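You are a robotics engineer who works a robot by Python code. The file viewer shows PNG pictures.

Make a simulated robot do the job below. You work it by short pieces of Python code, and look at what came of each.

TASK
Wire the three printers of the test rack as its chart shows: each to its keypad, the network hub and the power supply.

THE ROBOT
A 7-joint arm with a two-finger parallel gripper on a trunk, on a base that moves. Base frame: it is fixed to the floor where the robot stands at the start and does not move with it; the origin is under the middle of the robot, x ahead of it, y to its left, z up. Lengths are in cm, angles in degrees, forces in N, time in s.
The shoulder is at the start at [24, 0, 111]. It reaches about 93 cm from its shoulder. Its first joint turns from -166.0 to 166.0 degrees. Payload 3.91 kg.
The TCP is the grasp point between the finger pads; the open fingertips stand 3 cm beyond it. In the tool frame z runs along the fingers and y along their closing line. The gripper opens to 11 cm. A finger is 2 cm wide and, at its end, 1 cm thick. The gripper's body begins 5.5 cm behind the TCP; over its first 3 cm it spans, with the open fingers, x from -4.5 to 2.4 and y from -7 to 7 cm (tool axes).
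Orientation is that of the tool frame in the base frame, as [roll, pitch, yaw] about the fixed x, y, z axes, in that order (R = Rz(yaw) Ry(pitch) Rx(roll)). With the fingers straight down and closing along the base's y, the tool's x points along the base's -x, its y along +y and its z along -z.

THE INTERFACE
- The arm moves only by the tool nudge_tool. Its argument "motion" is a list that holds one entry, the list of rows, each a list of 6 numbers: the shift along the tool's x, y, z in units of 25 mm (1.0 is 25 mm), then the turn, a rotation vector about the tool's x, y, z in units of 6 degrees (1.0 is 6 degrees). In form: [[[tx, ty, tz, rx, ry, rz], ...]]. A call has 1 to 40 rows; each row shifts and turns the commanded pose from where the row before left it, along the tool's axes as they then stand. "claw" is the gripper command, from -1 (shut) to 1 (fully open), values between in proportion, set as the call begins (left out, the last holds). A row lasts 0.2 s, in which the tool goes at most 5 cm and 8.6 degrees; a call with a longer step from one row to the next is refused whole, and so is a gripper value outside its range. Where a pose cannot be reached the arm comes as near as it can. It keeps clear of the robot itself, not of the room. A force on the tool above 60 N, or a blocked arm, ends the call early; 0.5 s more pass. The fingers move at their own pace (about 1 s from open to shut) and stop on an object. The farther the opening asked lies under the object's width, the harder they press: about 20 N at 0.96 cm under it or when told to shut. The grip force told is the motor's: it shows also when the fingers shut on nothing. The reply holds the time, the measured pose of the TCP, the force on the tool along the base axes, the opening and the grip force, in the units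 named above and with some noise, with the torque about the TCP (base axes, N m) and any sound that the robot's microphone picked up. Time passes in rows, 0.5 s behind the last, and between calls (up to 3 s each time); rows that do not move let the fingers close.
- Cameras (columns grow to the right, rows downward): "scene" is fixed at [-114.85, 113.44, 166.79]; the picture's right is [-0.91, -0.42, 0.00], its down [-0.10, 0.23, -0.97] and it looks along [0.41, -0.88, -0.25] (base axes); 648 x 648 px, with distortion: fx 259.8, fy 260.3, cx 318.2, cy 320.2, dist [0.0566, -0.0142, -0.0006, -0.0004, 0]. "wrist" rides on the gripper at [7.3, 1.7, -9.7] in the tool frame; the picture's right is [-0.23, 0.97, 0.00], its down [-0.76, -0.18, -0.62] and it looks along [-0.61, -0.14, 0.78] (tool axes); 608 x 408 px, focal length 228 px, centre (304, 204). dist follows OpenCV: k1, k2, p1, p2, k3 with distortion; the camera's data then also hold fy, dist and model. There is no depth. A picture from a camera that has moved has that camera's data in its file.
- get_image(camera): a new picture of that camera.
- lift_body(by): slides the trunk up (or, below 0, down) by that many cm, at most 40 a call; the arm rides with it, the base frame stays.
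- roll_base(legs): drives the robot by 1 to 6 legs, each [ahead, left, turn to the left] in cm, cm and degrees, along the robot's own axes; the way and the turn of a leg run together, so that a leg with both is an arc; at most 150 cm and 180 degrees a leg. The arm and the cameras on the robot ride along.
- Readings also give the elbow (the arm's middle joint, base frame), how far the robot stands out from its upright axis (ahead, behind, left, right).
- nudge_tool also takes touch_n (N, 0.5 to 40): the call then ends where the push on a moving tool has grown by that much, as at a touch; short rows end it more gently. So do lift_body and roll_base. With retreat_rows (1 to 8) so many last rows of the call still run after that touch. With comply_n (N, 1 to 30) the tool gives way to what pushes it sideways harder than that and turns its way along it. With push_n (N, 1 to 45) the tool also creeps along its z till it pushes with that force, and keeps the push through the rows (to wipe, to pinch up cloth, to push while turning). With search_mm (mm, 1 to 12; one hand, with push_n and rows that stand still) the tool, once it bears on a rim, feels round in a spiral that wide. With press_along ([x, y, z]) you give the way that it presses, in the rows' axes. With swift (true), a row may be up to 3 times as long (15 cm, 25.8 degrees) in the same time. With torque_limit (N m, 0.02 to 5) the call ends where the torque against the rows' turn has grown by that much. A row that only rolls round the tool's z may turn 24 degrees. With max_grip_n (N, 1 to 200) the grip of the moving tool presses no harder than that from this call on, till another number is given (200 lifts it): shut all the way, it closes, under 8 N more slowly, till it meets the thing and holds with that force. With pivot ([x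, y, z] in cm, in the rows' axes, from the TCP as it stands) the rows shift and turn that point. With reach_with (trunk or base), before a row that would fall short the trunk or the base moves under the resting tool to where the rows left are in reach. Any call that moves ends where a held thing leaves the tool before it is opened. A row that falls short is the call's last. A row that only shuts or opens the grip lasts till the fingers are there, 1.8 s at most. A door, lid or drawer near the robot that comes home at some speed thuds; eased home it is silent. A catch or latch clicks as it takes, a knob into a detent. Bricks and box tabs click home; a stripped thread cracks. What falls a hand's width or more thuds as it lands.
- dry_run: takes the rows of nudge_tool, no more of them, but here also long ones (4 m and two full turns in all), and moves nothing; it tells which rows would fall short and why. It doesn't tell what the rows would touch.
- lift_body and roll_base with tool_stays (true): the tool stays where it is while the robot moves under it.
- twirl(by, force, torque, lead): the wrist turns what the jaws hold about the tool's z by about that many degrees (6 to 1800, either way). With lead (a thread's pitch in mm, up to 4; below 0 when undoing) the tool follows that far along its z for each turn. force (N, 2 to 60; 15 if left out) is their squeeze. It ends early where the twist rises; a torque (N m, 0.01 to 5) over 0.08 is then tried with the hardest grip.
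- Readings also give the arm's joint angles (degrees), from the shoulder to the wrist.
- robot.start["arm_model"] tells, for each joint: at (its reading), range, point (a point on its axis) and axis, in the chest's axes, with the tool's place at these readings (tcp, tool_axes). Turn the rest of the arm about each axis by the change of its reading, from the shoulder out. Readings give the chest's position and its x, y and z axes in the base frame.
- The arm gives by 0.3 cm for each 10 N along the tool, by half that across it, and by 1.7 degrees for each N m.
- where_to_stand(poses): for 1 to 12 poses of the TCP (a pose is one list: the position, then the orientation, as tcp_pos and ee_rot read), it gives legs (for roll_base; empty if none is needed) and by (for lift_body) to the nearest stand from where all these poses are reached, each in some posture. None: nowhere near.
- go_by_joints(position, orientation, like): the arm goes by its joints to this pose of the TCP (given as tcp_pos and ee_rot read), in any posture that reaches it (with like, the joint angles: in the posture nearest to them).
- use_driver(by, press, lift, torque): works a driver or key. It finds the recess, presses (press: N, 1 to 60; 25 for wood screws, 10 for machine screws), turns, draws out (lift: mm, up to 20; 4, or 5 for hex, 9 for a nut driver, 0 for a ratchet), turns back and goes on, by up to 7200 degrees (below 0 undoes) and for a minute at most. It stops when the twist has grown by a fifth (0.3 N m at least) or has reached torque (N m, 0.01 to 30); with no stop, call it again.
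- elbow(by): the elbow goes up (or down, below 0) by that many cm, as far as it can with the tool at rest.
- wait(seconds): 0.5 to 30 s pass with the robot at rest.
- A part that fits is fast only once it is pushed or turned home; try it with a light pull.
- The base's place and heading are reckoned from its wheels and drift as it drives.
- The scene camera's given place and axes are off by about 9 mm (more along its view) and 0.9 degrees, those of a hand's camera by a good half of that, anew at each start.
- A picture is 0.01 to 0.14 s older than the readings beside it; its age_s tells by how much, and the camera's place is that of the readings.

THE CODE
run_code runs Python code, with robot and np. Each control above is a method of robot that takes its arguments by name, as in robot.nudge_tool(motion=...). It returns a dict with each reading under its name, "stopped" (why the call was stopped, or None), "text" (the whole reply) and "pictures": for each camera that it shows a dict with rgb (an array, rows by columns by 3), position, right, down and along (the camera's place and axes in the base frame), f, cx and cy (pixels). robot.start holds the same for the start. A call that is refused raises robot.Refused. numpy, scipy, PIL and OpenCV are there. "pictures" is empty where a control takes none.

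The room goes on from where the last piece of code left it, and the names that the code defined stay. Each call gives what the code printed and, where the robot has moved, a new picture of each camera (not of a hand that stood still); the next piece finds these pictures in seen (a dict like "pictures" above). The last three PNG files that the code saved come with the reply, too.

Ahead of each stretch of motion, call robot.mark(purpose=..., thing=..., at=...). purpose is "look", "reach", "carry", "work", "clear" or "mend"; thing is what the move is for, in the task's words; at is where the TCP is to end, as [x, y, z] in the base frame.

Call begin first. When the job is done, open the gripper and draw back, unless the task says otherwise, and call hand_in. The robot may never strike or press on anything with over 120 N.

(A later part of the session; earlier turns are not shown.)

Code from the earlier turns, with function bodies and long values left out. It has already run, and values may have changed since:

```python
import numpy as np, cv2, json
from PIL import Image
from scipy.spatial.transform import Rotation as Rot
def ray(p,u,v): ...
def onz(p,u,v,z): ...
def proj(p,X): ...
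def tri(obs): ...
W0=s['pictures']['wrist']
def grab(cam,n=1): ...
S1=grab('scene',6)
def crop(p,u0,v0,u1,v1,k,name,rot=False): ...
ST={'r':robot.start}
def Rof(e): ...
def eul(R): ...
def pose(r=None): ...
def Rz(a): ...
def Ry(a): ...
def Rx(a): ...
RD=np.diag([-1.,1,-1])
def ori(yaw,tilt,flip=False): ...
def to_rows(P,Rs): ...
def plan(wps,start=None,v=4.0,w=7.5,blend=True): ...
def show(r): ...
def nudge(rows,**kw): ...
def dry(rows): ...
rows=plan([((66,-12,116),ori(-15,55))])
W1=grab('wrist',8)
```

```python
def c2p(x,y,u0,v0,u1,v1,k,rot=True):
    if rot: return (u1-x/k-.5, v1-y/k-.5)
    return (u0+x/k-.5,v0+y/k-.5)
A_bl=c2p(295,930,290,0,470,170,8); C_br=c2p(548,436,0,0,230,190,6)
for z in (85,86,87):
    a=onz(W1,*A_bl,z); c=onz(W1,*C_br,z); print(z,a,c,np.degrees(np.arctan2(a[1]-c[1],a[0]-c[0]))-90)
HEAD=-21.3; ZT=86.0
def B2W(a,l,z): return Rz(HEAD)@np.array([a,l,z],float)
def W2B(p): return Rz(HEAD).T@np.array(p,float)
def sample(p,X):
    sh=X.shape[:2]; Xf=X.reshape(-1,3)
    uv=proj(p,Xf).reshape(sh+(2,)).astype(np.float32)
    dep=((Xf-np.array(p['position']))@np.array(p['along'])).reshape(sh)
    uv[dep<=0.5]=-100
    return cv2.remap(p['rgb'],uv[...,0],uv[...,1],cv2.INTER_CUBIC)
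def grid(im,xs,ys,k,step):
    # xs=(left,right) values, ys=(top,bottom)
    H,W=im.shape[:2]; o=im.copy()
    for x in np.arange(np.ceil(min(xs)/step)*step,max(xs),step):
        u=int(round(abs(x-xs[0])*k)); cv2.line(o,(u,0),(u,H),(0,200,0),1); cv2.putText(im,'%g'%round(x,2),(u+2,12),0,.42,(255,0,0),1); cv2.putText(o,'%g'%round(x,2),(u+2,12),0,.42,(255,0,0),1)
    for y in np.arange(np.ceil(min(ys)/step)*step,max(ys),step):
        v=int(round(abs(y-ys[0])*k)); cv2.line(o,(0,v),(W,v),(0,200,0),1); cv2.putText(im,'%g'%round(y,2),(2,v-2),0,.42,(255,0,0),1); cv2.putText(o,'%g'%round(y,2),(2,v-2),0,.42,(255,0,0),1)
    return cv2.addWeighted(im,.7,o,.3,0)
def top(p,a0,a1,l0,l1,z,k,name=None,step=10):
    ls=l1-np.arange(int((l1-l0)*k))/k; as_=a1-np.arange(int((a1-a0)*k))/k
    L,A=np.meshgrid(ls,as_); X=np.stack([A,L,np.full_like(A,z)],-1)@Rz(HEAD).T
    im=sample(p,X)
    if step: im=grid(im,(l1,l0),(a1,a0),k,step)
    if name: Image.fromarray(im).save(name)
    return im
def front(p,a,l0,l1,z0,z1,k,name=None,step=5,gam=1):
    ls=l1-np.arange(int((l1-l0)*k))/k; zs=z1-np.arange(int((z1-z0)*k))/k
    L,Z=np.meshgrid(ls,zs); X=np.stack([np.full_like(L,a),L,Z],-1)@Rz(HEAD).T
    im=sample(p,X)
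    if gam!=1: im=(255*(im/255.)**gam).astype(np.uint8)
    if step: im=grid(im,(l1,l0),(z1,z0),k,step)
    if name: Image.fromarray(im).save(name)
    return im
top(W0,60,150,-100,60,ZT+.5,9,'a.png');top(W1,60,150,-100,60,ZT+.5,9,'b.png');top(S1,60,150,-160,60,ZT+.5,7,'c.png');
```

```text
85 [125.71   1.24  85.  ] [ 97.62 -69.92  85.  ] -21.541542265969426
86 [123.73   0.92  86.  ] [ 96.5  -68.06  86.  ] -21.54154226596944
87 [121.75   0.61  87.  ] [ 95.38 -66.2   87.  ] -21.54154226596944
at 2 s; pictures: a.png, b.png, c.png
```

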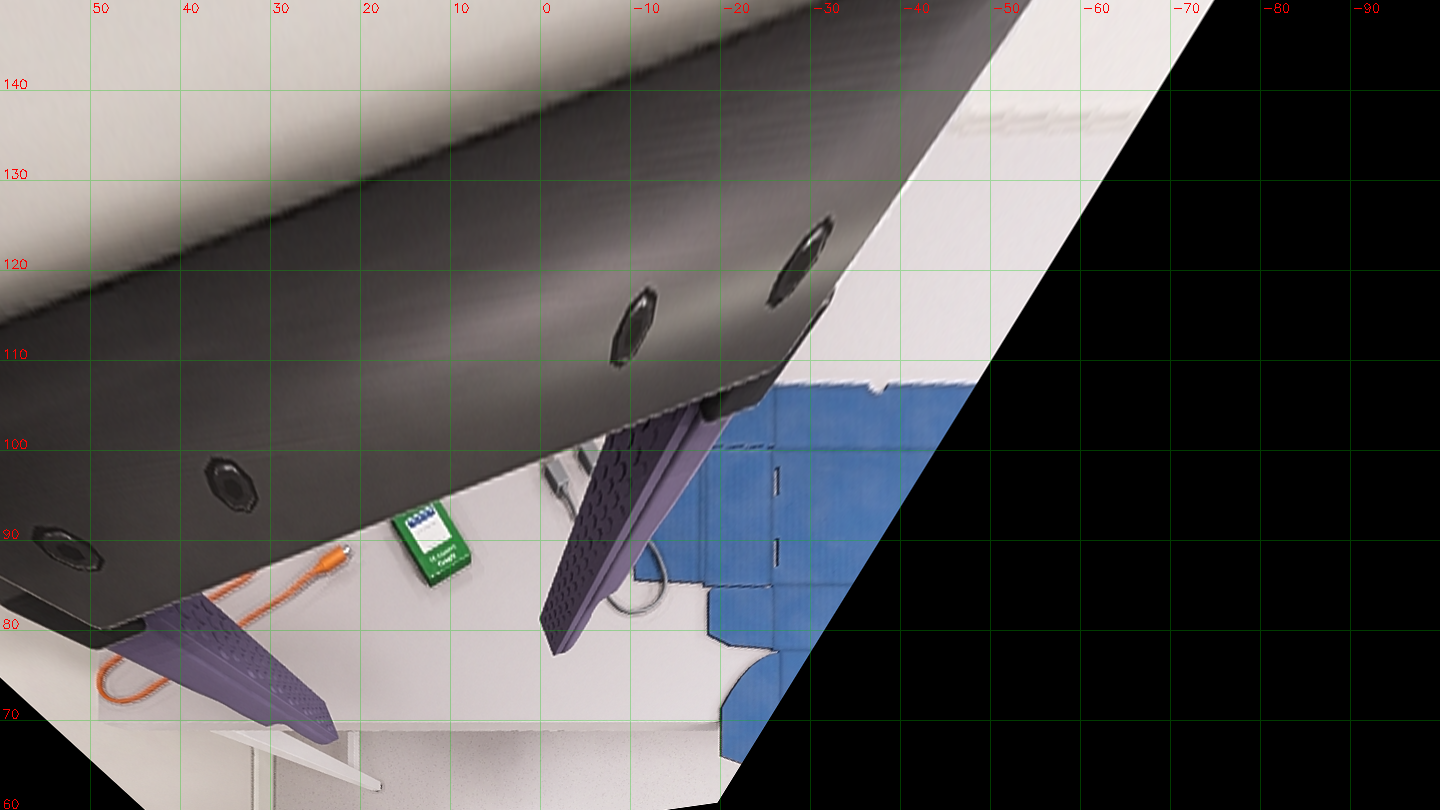

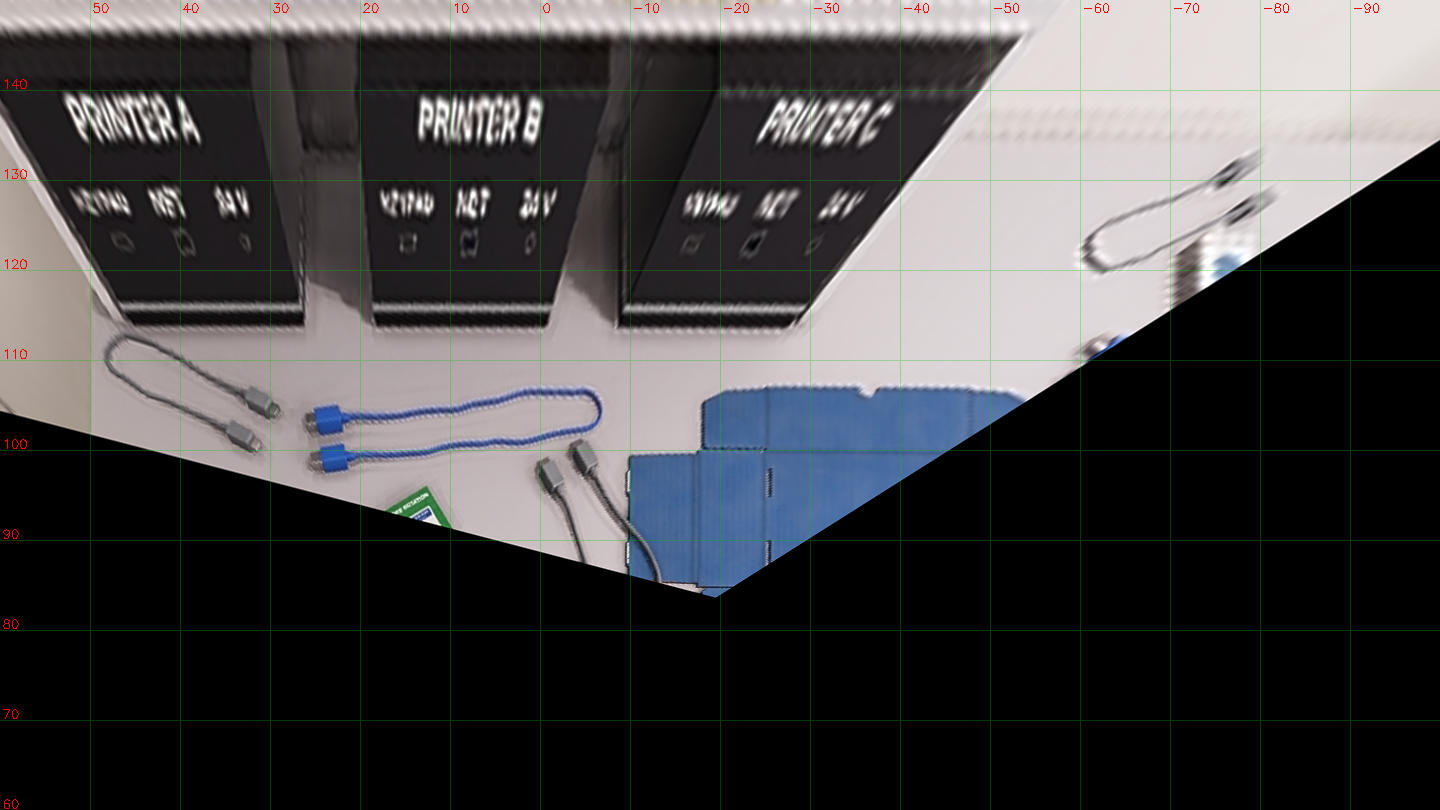

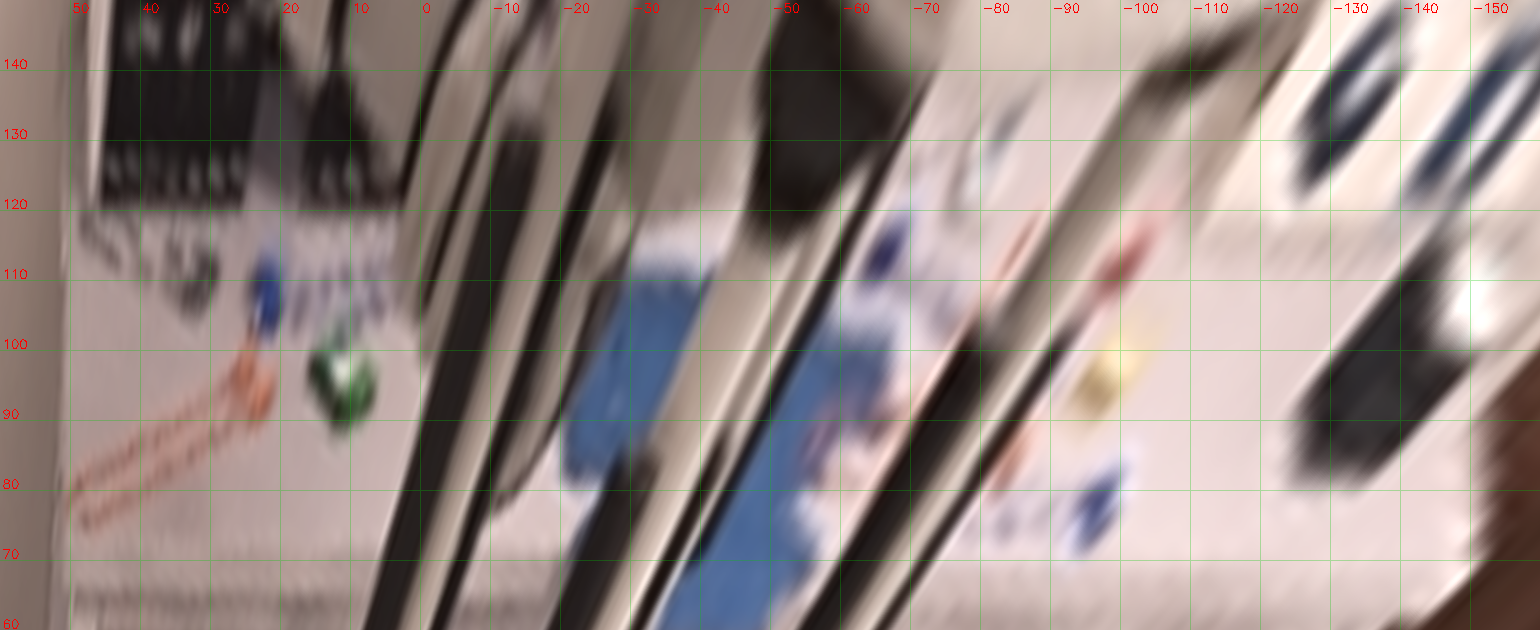

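```python
HEAD=-21.5
front(W1,114.3,-35,52,84,112,18,'a.png',gam=.7)
AM=robot.start['arm_model']
AX=np.array(AM['axis']);AX/=np.linalg.norm(AX,axis=1)[:,None];PT=np.array(AM['point']);Q0=np.array(AM['at']);RNG=np.array(AM['range'])
TA=np.array(AM['tool_axes']).T
def fk(q):
    R=np.eye(3);t=np.zeros(3);pts=[];axs=[]
    for i in range(7):
        pts.append(R@PT[i]+t);axs.append(R@AX[i])
        Ri=Rot.from_rotvec(AX[i]*np.radians(q[i]-Q0[i])).as_matrix()
        t=R@(PT[i]-Ri@PT[i])+t;R=R@Ri
    return R@np.array(AM['tcp'])+t,R@TA,np.array(pts),np.array(axs)
r=ST['r'];p,R,pts,_=fk(r['joint angles']);C=np.array(r['chest axes']).T
print(C@p+r['chest position'],eul(C@R),r['tcp_pos'],r['ee_rot']);print(pts, np.linalg.norm(np.diff(pts,axis=0),axis=1))
print(fk(np.zeros(7))[0],fk(np.zeros(7))[2],fk(np.zeros(7))[3])
S2=seen['scene'] if 'scene' in seen else None
S2=grab('scene',6);crop(S2,105,300,185,360,16,'b.png')
```

```text
[ 71.91 -14.3  117.06] [179.89  49.98 162.6 ] [72.04, -14.21, 116.98] [180.0, 49.9, 162.7]
[[ 10.     0.    10.  ]
 [ 10.     0.     0.  ]
 [ 16.76   8.     2.61]
 [ 34.73  24.35  10.21]
 [ 39.46  13.99  14.15]
 [ 43.    -9.7   19.21]
 [ 48.12 -11.29  14.71]] [10.   10.8  25.45 12.05 24.48  7.  ]
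[ 10.03  -0.01 -92.51] [[ 10.     0.    10.  ]
 [ 10.     0.     0.  ]
 [ 10.     0.   -10.8 ]
 [ 13.53   0.   -36.  ]
 [ 10.01   0.01 -47.53]
 [ 10.02   0.   -72.01]
 [ 10.02  -0.   -79.01]] [[ 0.  0. -1.]
 [-0. -1.  0.]
 [ 0.  0. -1.]
 [-0. -1.  0.]
 [ 0. -0. -1.]
 [-0. -1.  0.]
 [ 0. -0. -1.]]
at 2 s; pictures: a.png, b.png
```

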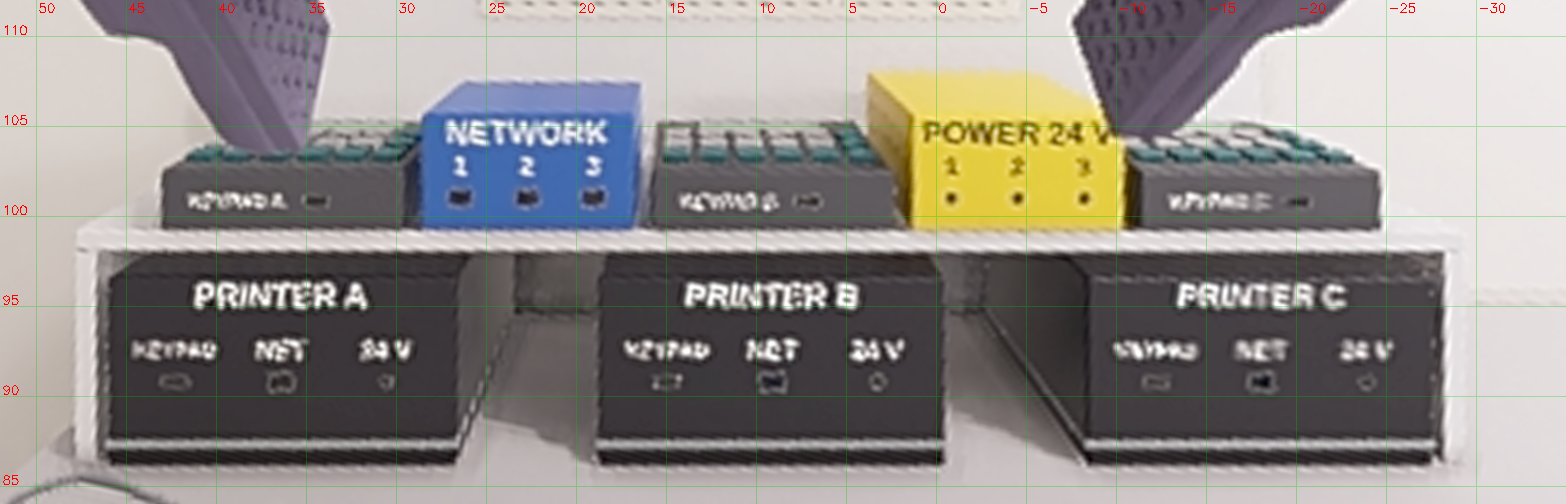

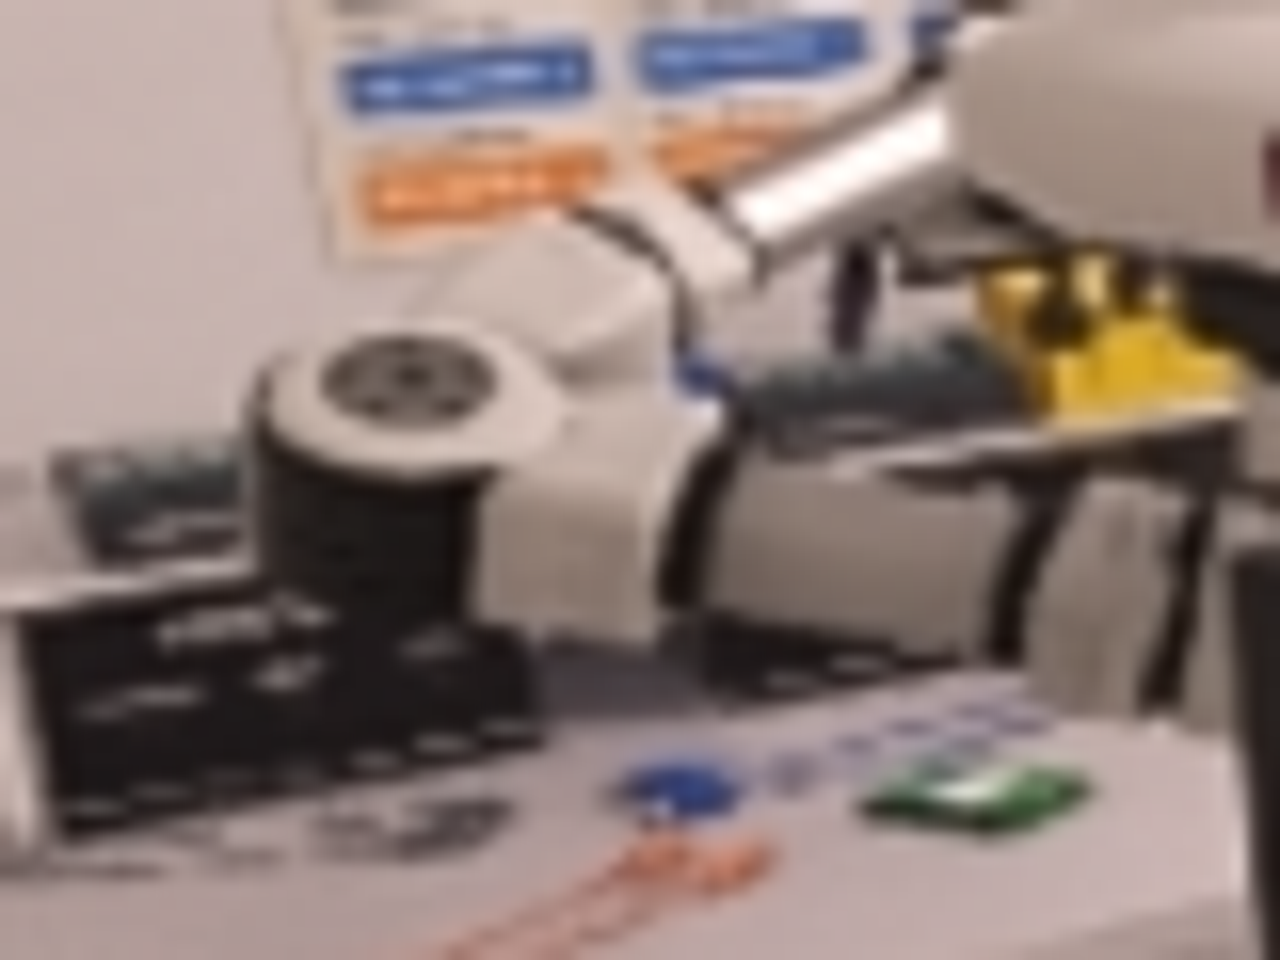

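```python
robot.mark(purpose='reach',thing='test rack',at=[88,-42,117])
r=robot.roll_base(legs=[[25.5,3,-21.7]]); ST['r']=r; show(r); print(r['text'])
W2=grab('wrist',6)
crop(W2,0,0,608,300,2.6,'a.png',rot=True)
```

```text
t 6.2 tcp [76.65, -20.39, 116.89] rot [-180.0, 49.9, 157.5] F [-0.5, 0.2, -0.3] T [0.0, 0.01, -0.02] w 11.01 gf 0.1 stop stopped in leg 1: the robot was blocked (the scanner: something stands in the base's way); the commanded pose is now the measured one
    joint angles: [-49.8, 103.9, 64.2, 125.2, 107.8, 78.9, 116.1]
    elbow: [57.17, 20.39, 120.74]
    stops so far: 1
    stopped in leg 1: the robot was blocked (the scanner: something stands in the base's way); the commanded pose is now the measured one
time_s: 6.2
tcp_pos: [76.65, -20.39, 116.89]
ee_rot: [-180.0, 49.9, 157.5]
ft_force: [-0.5, 0.2, -0.3]
ft_torque: [0.0, 0.01, -0.02]
grip_width: 11.01
grasp_force: 0.1
joint angles: [-49.8, 103.9, 64.2, 125.2, 107.8, 78.9, 116.1]
elbow: [57.17, 20.39, 120.74]
trunk travel left (down, up): [-62.5, 5.7]
robot x, y, heading: [6.24, 0.44, -4.9]
stands out: [76.7, 34.0, 34.0, 34.0]
chest position: [20.34, -0.8, 111.03]
chest axes: [[0.9958, -0.0917, 0.0], [0.0917, 0.9958, 0.0], [0.0, 0.0, 1.0]]
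stops so far: 1
stopped in leg 1: the robot was blocked (the scanner: something stands in the base's way); the commanded pose is now the measured one
at 6 s; pictures: scene, wrist, a.png
```

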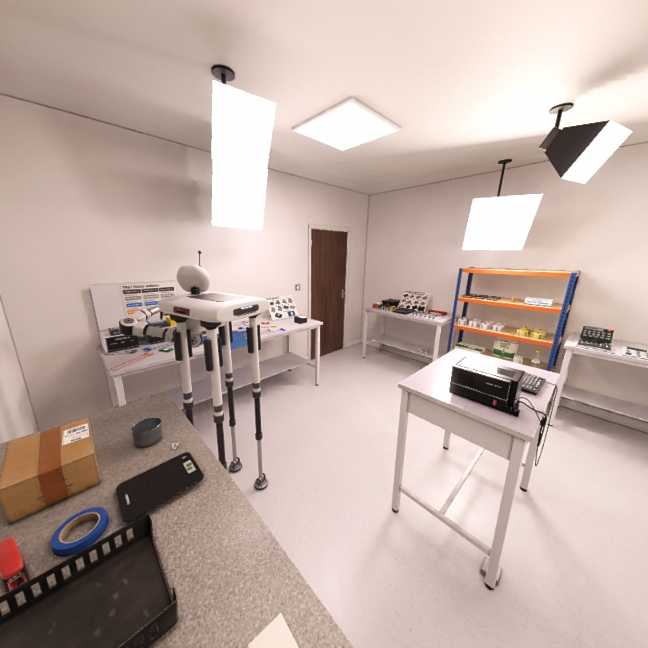

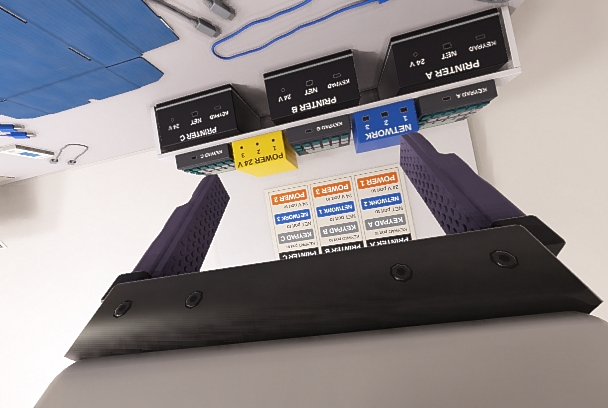

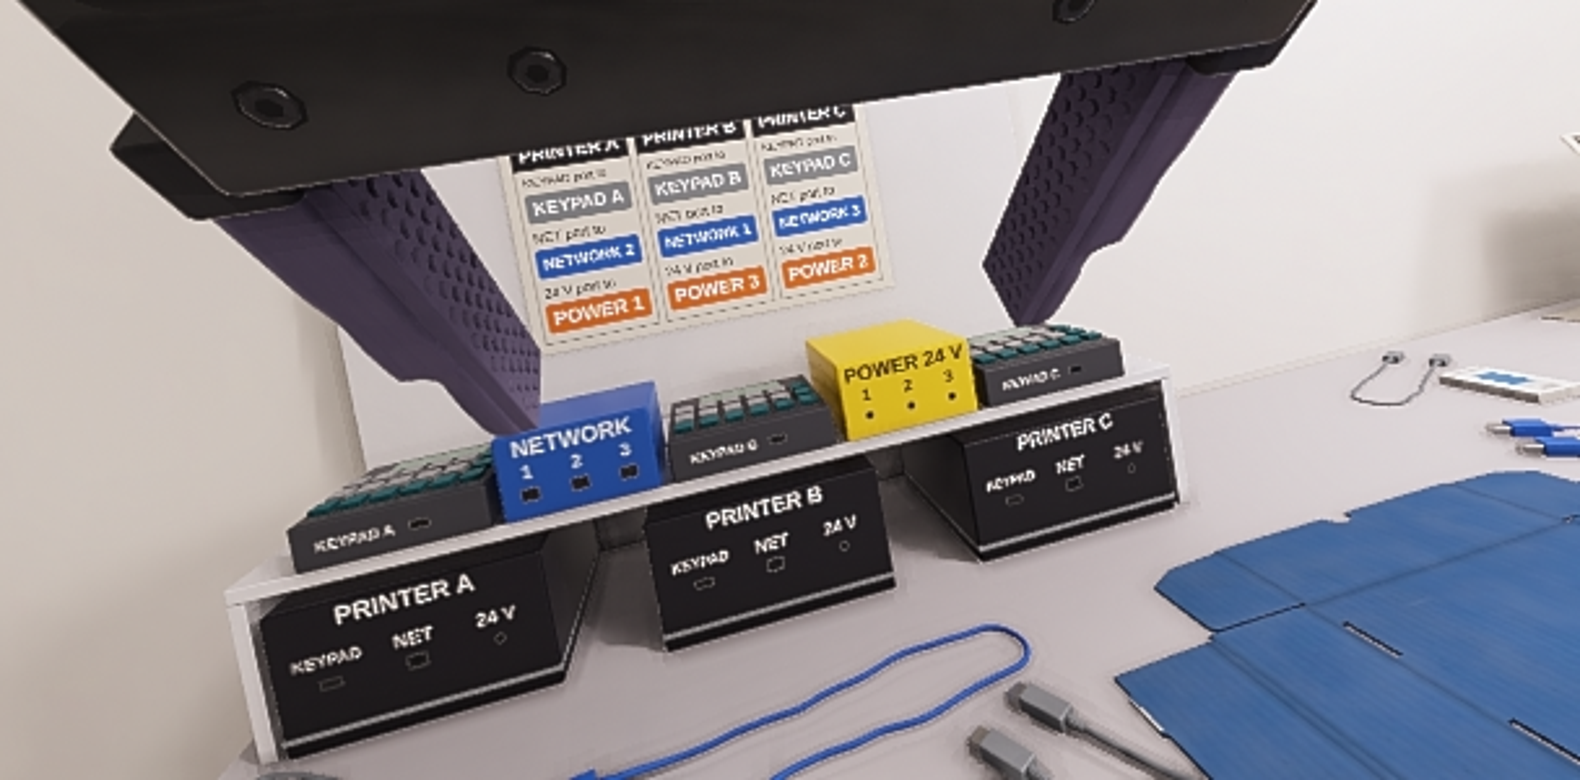

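```python
S3=grab('scene',6)
crop(S3,100,330,340,560,6,'a.png')
for z in (75,85,90,95,100):
    print(z,[onz(S3,u,v,z)[:2] for u,v in [(165,393),(232,478),(350,645),(0,443)]])
print('feet',[onz(S3,u,v,0)[:2] for u,v in [(261,486),(235,468)]],[onz(S1,u,v,0)[:2] for u,v in [(268,486),(240,469)]])
```

```text
75 [array([46.51, 11.24]), array([-43.38,  45.69]), array([-103.16,   70.19]), array([75.32, 74.93])]
85 [array([28.93, 22.37]), array([-51.17,  53.08]), array([-104.43,   74.9 ]), array([54.6 , 79.12])]
90 [array([20.14, 27.94]), array([-55.06,  56.77]), array([-105.07,   77.25]), array([44.24, 81.22])]
95 [array([11.35, 33.51]), array([-58.95,  60.46]), array([-105.71,   79.61]), array([33.88, 83.32])]
100 [array([ 2.56, 39.07]), array([-62.85,  64.15]), array([-106.35,   81.97]), array([23.52, 85.42])]
feet [array([ -9.45, -13.01]), array([ 19.61, -17.86])] [array([-14.15, -15.13]), array([ 15.29, -18.71])]
at 6 s; pictures: a.png
```

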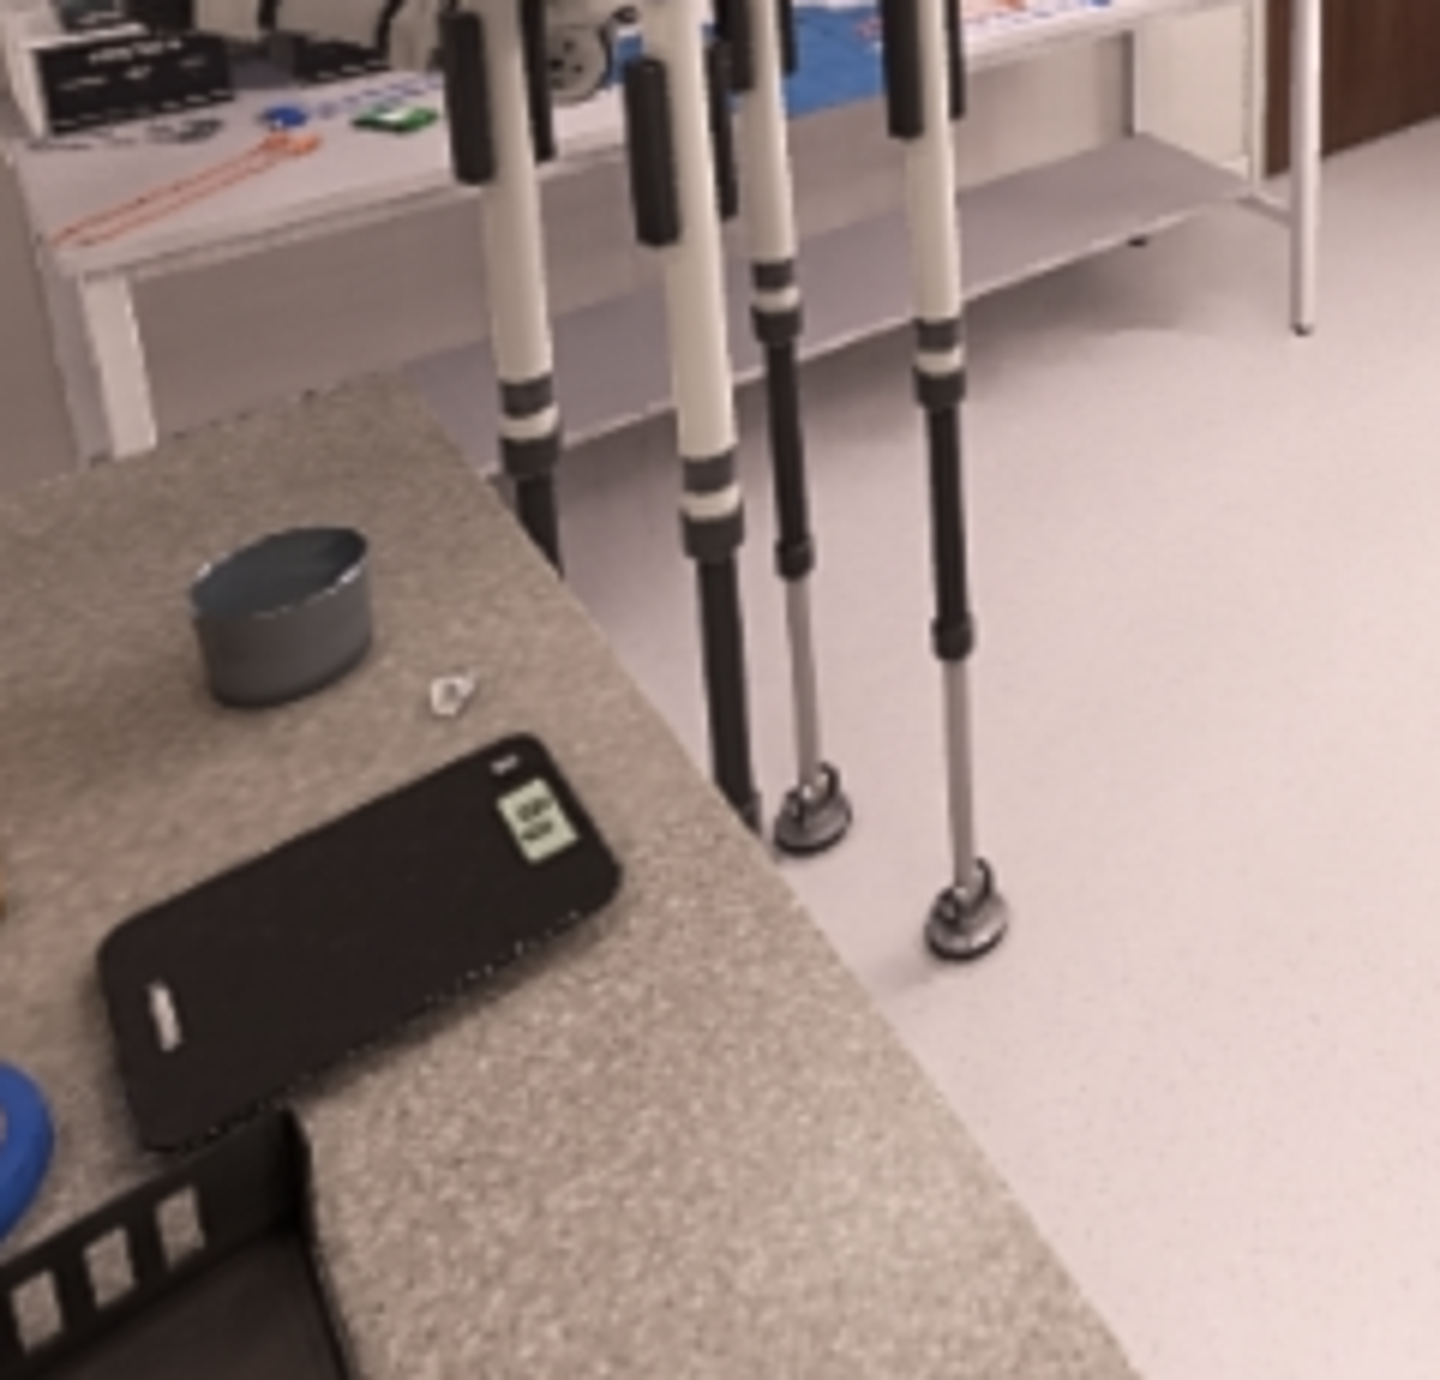

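```python
def base_pose(r=None):
    r=r or ST['r']; C=np.array(r['chest axes']); h=np.degrees(np.arctan2(C[0][1],C[0][0]))
    return np.array(r['chest position'][:2])-13.92*C[0][:2],h
def leg(p0,h0,p1,h1):
    d=Rz(h0)[:2,:2].T@(np.array(p1)[:2]-np.array(p0)[:2]); th=np.radians(h1-h0)
    if abs(th)>1e-4:
        V=np.array([[np.sin(th),-(1-np.cos(th))],[1-np.cos(th),np.sin(th)]])/th; d=np.linalg.solve(V,d)
    return [float(d[0]),float(d[1]),float(h1-h0)]
p0,h0=base_pose(); print(p0,h0)
p1=B2W(17,0.5,0); p2=B2W(28,9,0)
legs=[leg(p0,h0,p1,-14),leg(p1,-14,p2,HEAD)]; print(legs)
robot.mark(purpose='reach',thing='test rack',at=[91,-41,117])
r=robot.roll_base(legs=legs); ST['r']=r; show(r); print(W2B(np.r_[base_pose()[0],0]),base_pose()[1])
W3=grab('wrist',6)
crop(W3,0,0,608,300,2.6,'a.png',rot=True)
```

```text
[6.48 0.48] -5.261344413567249
[[10.442035290139675, -4.565253275996847, -8.73865558643275], [11.540612375994911, 7.767911115719125, -7.5]]
t 8.7 tcp [91.53, -41.66, 116.91] rot [179.9, 49.9, 141.4] F [0.4, -0.1, -0.6] T [0.02, 0.01, -0.02] w 11.01 gf 0.1 stop None
    joint angles: [-49.8, 103.9, 64.2, 125.2, 107.8, 78.9, 116.1]
    elbow: [84.11, 2.97, 121.14]
    stops so far: 1
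[28.56  8.91  0.  ] -21.4875418537319
at 9 s; pictures: scene, wrist, a.png
```

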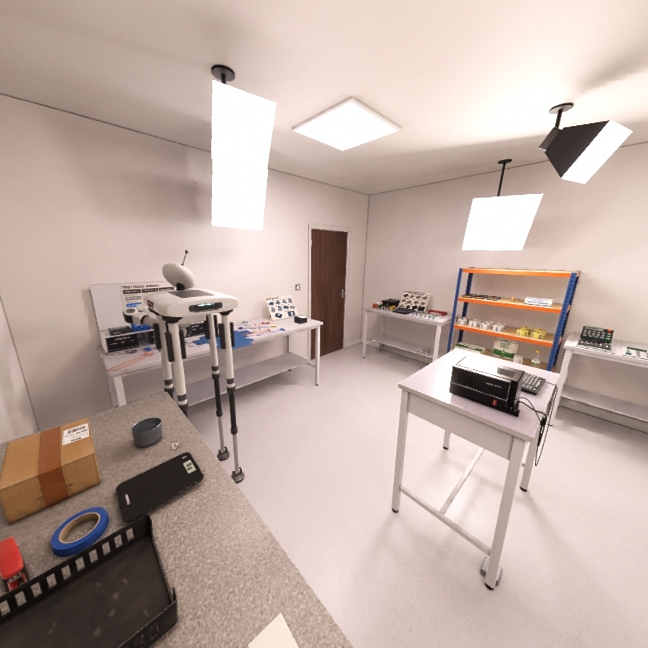

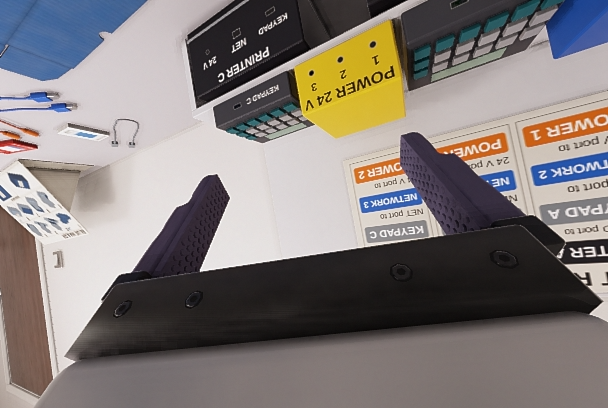

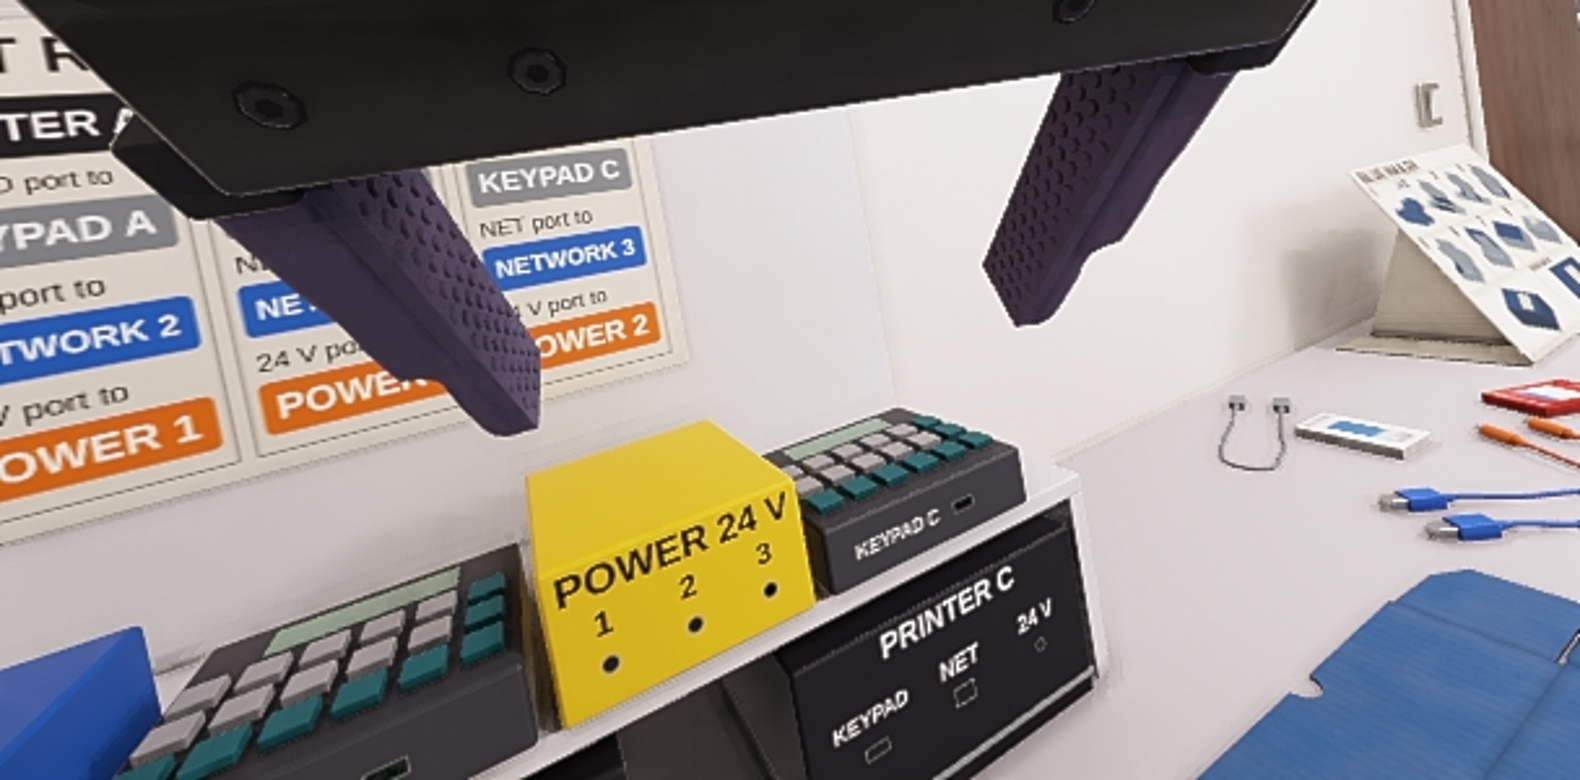

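```python
S4=grab('scene',10)
crop(S4,205,305,305,355,15,'a.png')
top(S4,60,140,-125,-15,ZT+.3,12,'b.png')
top(W3,60,140,-125,-15,ZT+.5,12,'c.png')
def cp(x,y,v1): return c2p(x,y,0,0,608,v1,2.6)
for n,a,b,c in [('P1',(930,458),(869,415),(611,664)),('P2',(968,451),(911,405),(696,625)),('P3',(1006,443),(952,396),(770,590)),('KC',(1125,421),(1075,370),(963,503)),('CK',(1063,539),(1014,499),(878,749)),('CN',(1120,526),(1073,483),(965,692)),('CP',(1177,514),(1131,468),(1040,645)),('Cbr',(1220,553),(1176,505),(1093,685))]:
    X,e=tri([(W1,*cp(*a,330)),(W2,*cp(*b,300)),(W3,*cp(*c,300))]); print(n,W2B(X),e)
```

```text
P1 [116.28  -1.22 100.33] [0.12, 0.17, 0.07]
P2 [116.26  -5.06 100.32] [0.09, 0.14, 0.08]
P3 [116.19  -8.87 100.36] [0.14, 0.2, 0.15]
KC [116.73 -21.44  99.94] [0.28, 0.22, 0.12]
CK [116.49 -13.19  89.66] [0.11, 0.15, 0.12]
CN [116.49 -19.2   89.71] [0.16, 0.17, 0.11]
CP [116.41 -25.2   89.72] [0.22, 0.17, 0.16]
Cbr [116.89 -29.55  84.66] [0.09, 0.16, 0.19]
at 9 s; pictures: a.png, b.png, c.png
```

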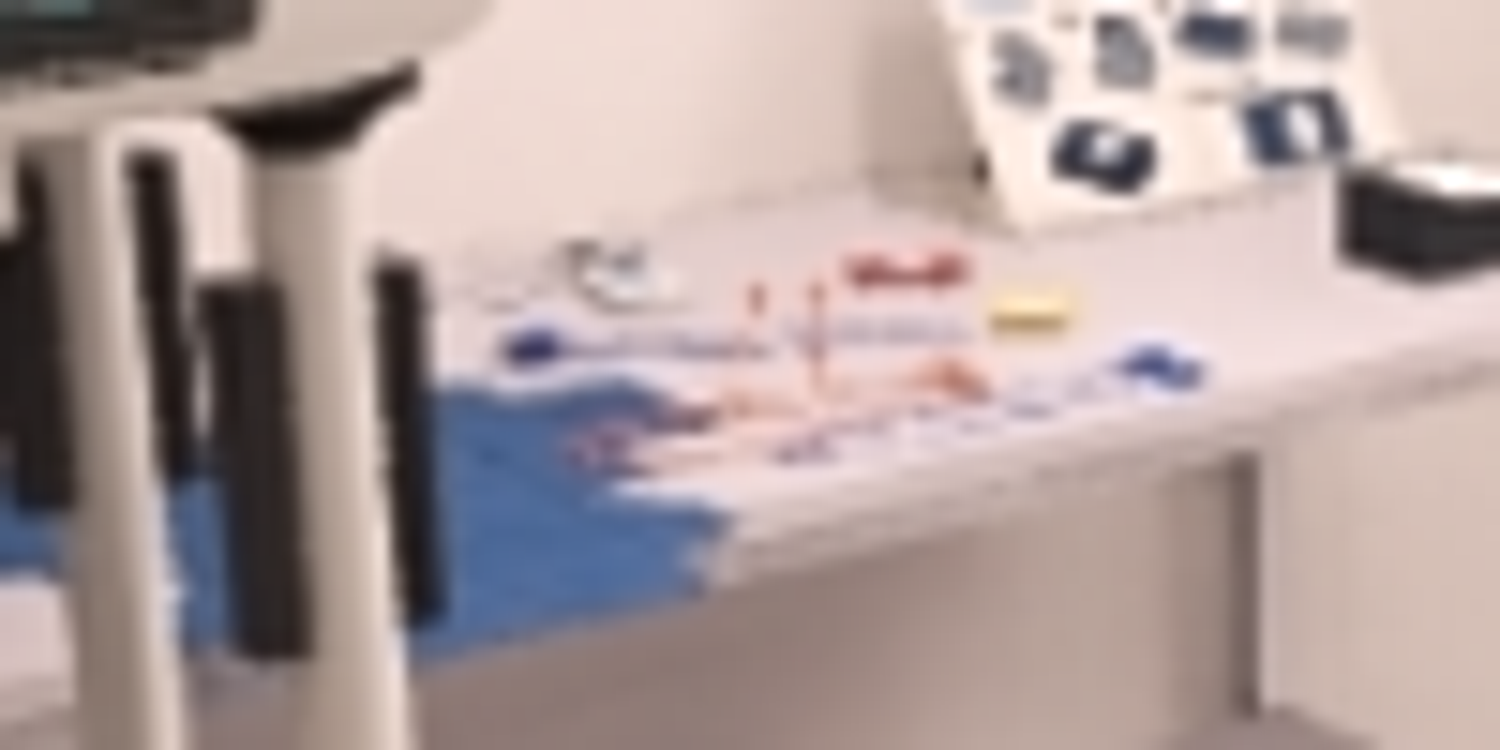

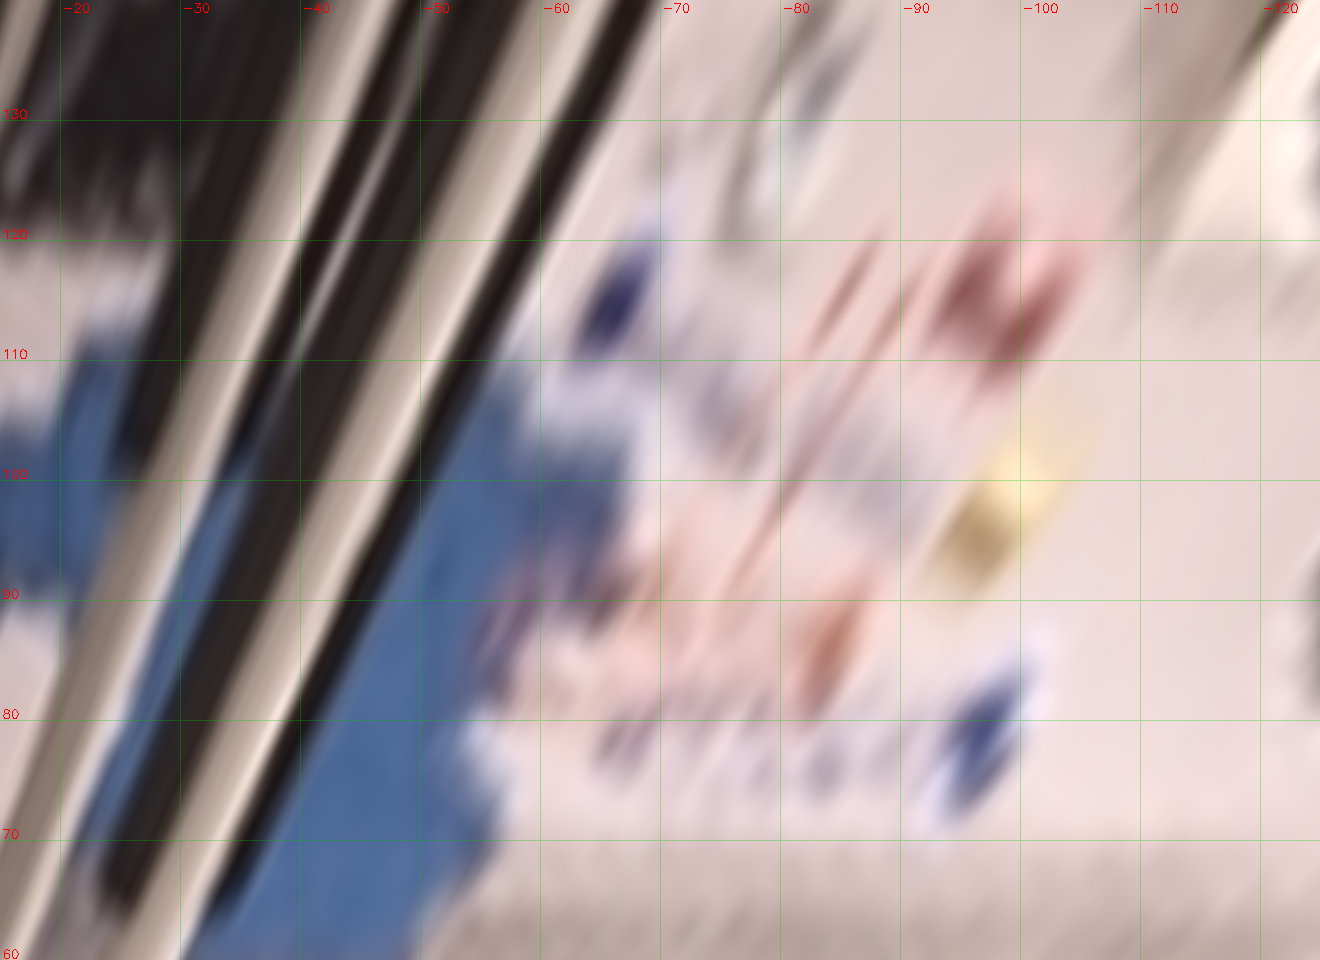

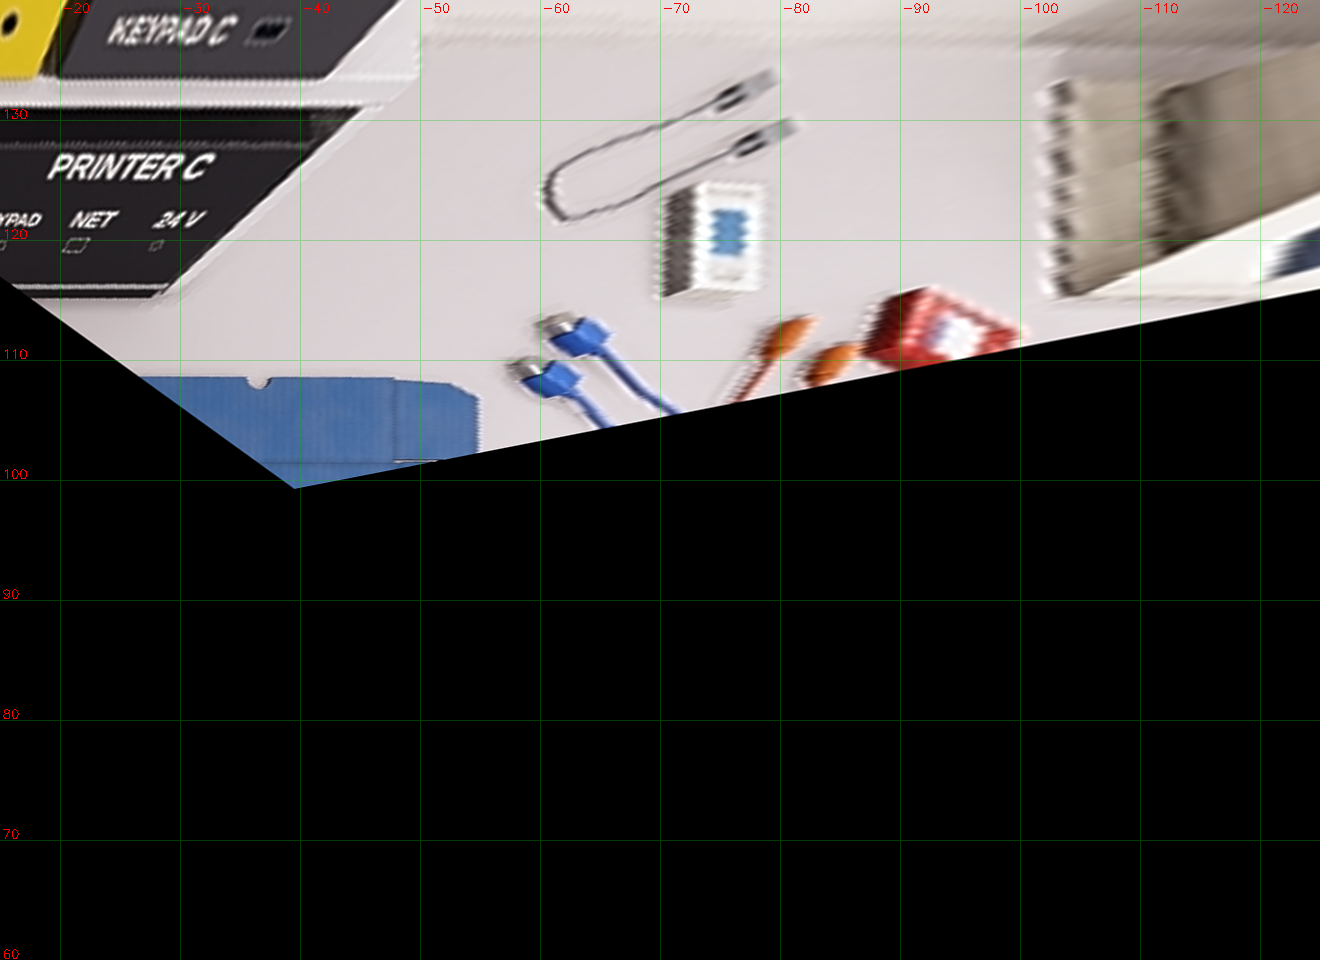

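```python
ZT=85.0
p,R=pose()
print(R.T@(W3['position']-p),R.T@W3['right'],R.T@W3['down'],R.T@W3['along'])
np.set_printoptions(precision=3,suppress=True)
TC=dict(position=R.T@(W3['position']-p),right=R.T@W3['right'],down=R.T@W3['down'],along=R.T@W3['along'],f=W3['f'],cx=W3['cx'],cy=W3['cy'],rgb=W3['rgb'])
print({k:v for k,v in TC.items() if k!='rgb'})
def overlay(p,pts,u0,v0,u1,v1,k,name=None,rot=False,lines=(),gam=1):
    im=np.array(Image.fromarray(p['rgb'][v0:v1,u0:u1]).resize((int((u1-u0)*k),int((v1-v0)*k)),Image.BICUBIC))
    if gam!=1: im=(255*(im/255.)**gam).astype(np.uint8)
    f=lambda X:tuple(int(round(c*16)) for c in (proj(p,X)-[u0-.5,v0-.5])*k-.5)
    for X in pts: cv2.circle(im,f(X),48,(0,255,0),1,cv2.LINE_AA,4)
    for X,Y in lines: cv2.line(im,f(X),f(Y),(0,255,0),1,cv2.LINE_AA,4)
    if rot: im=im[::-1,::-1].copy()
    if name: Image.fromarray(im).save(name)
    return im
pts=[(x,y,z) for x in (-1,1) for y in (5.5,6.5,-5.5,-6.5) for z in (3,)]+[(x,y,z) for x in (-1,1) for y in (5.5,-5.5) for z in (0,-3)]
a=overlay(TC,pts,380,120,540,250,6,gam=.7);b=overlay(TC,pts,120,160,240,290,6,gam=.7)
Image.fromarray(np.hstack([b,a])).save('a.png')
def onplane(p,u,v,n,c):
    o,d=ray(p,u,v); n=np.array(n,float); return o+d*(c-o@n)/(d@n)
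for uv in [(517,225),(115,284),(602,300),(65,357),(585,313),(78,361)]:
    print(uv,onplane(TC,*uv,(1,0,0),2.4),onplane(TC,*uv,(0,0,1),-5.5))
```

```text
[ 7.24  1.57 -9.69] [-0.23  0.97  0.  ] [-0.76 -0.18 -0.62] [-0.61 -0.14  0.78]
{'position': array([ 7.237,  1.571, -9.694]), 'right': array([-0.227,  0.974,  0.003]), 'down': array([-0.762, -0.176, -0.623]), 'along': array([-0.607, -0.144,  0.782]), 'f': 228.4, 'cx': 304.0, 'cy': 204.0}
(517, 225) [ 2.4    5.641 -5.736] [ 2.111  5.884 -5.5  ]
(115, 284) [ 2.4   -5.569 -5.734] [ 2.114 -5.991 -5.5  ]
(602, 300) [ 2.4    5.732 -7.624] [-2.564 10.002 -5.5  ]
(65, 357) [ 2.4   -5.479 -7.706] [ -2.971 -13.307  -5.5  ]
(585, 313) [ 2.4    5.325 -7.806] [-3.508  9.91  -5.5  ]
(78, 361) [ 2.4   -4.994 -7.822] [ -3.599 -13.137  -5.5  ]
at 9 s; pictures: a.png
```

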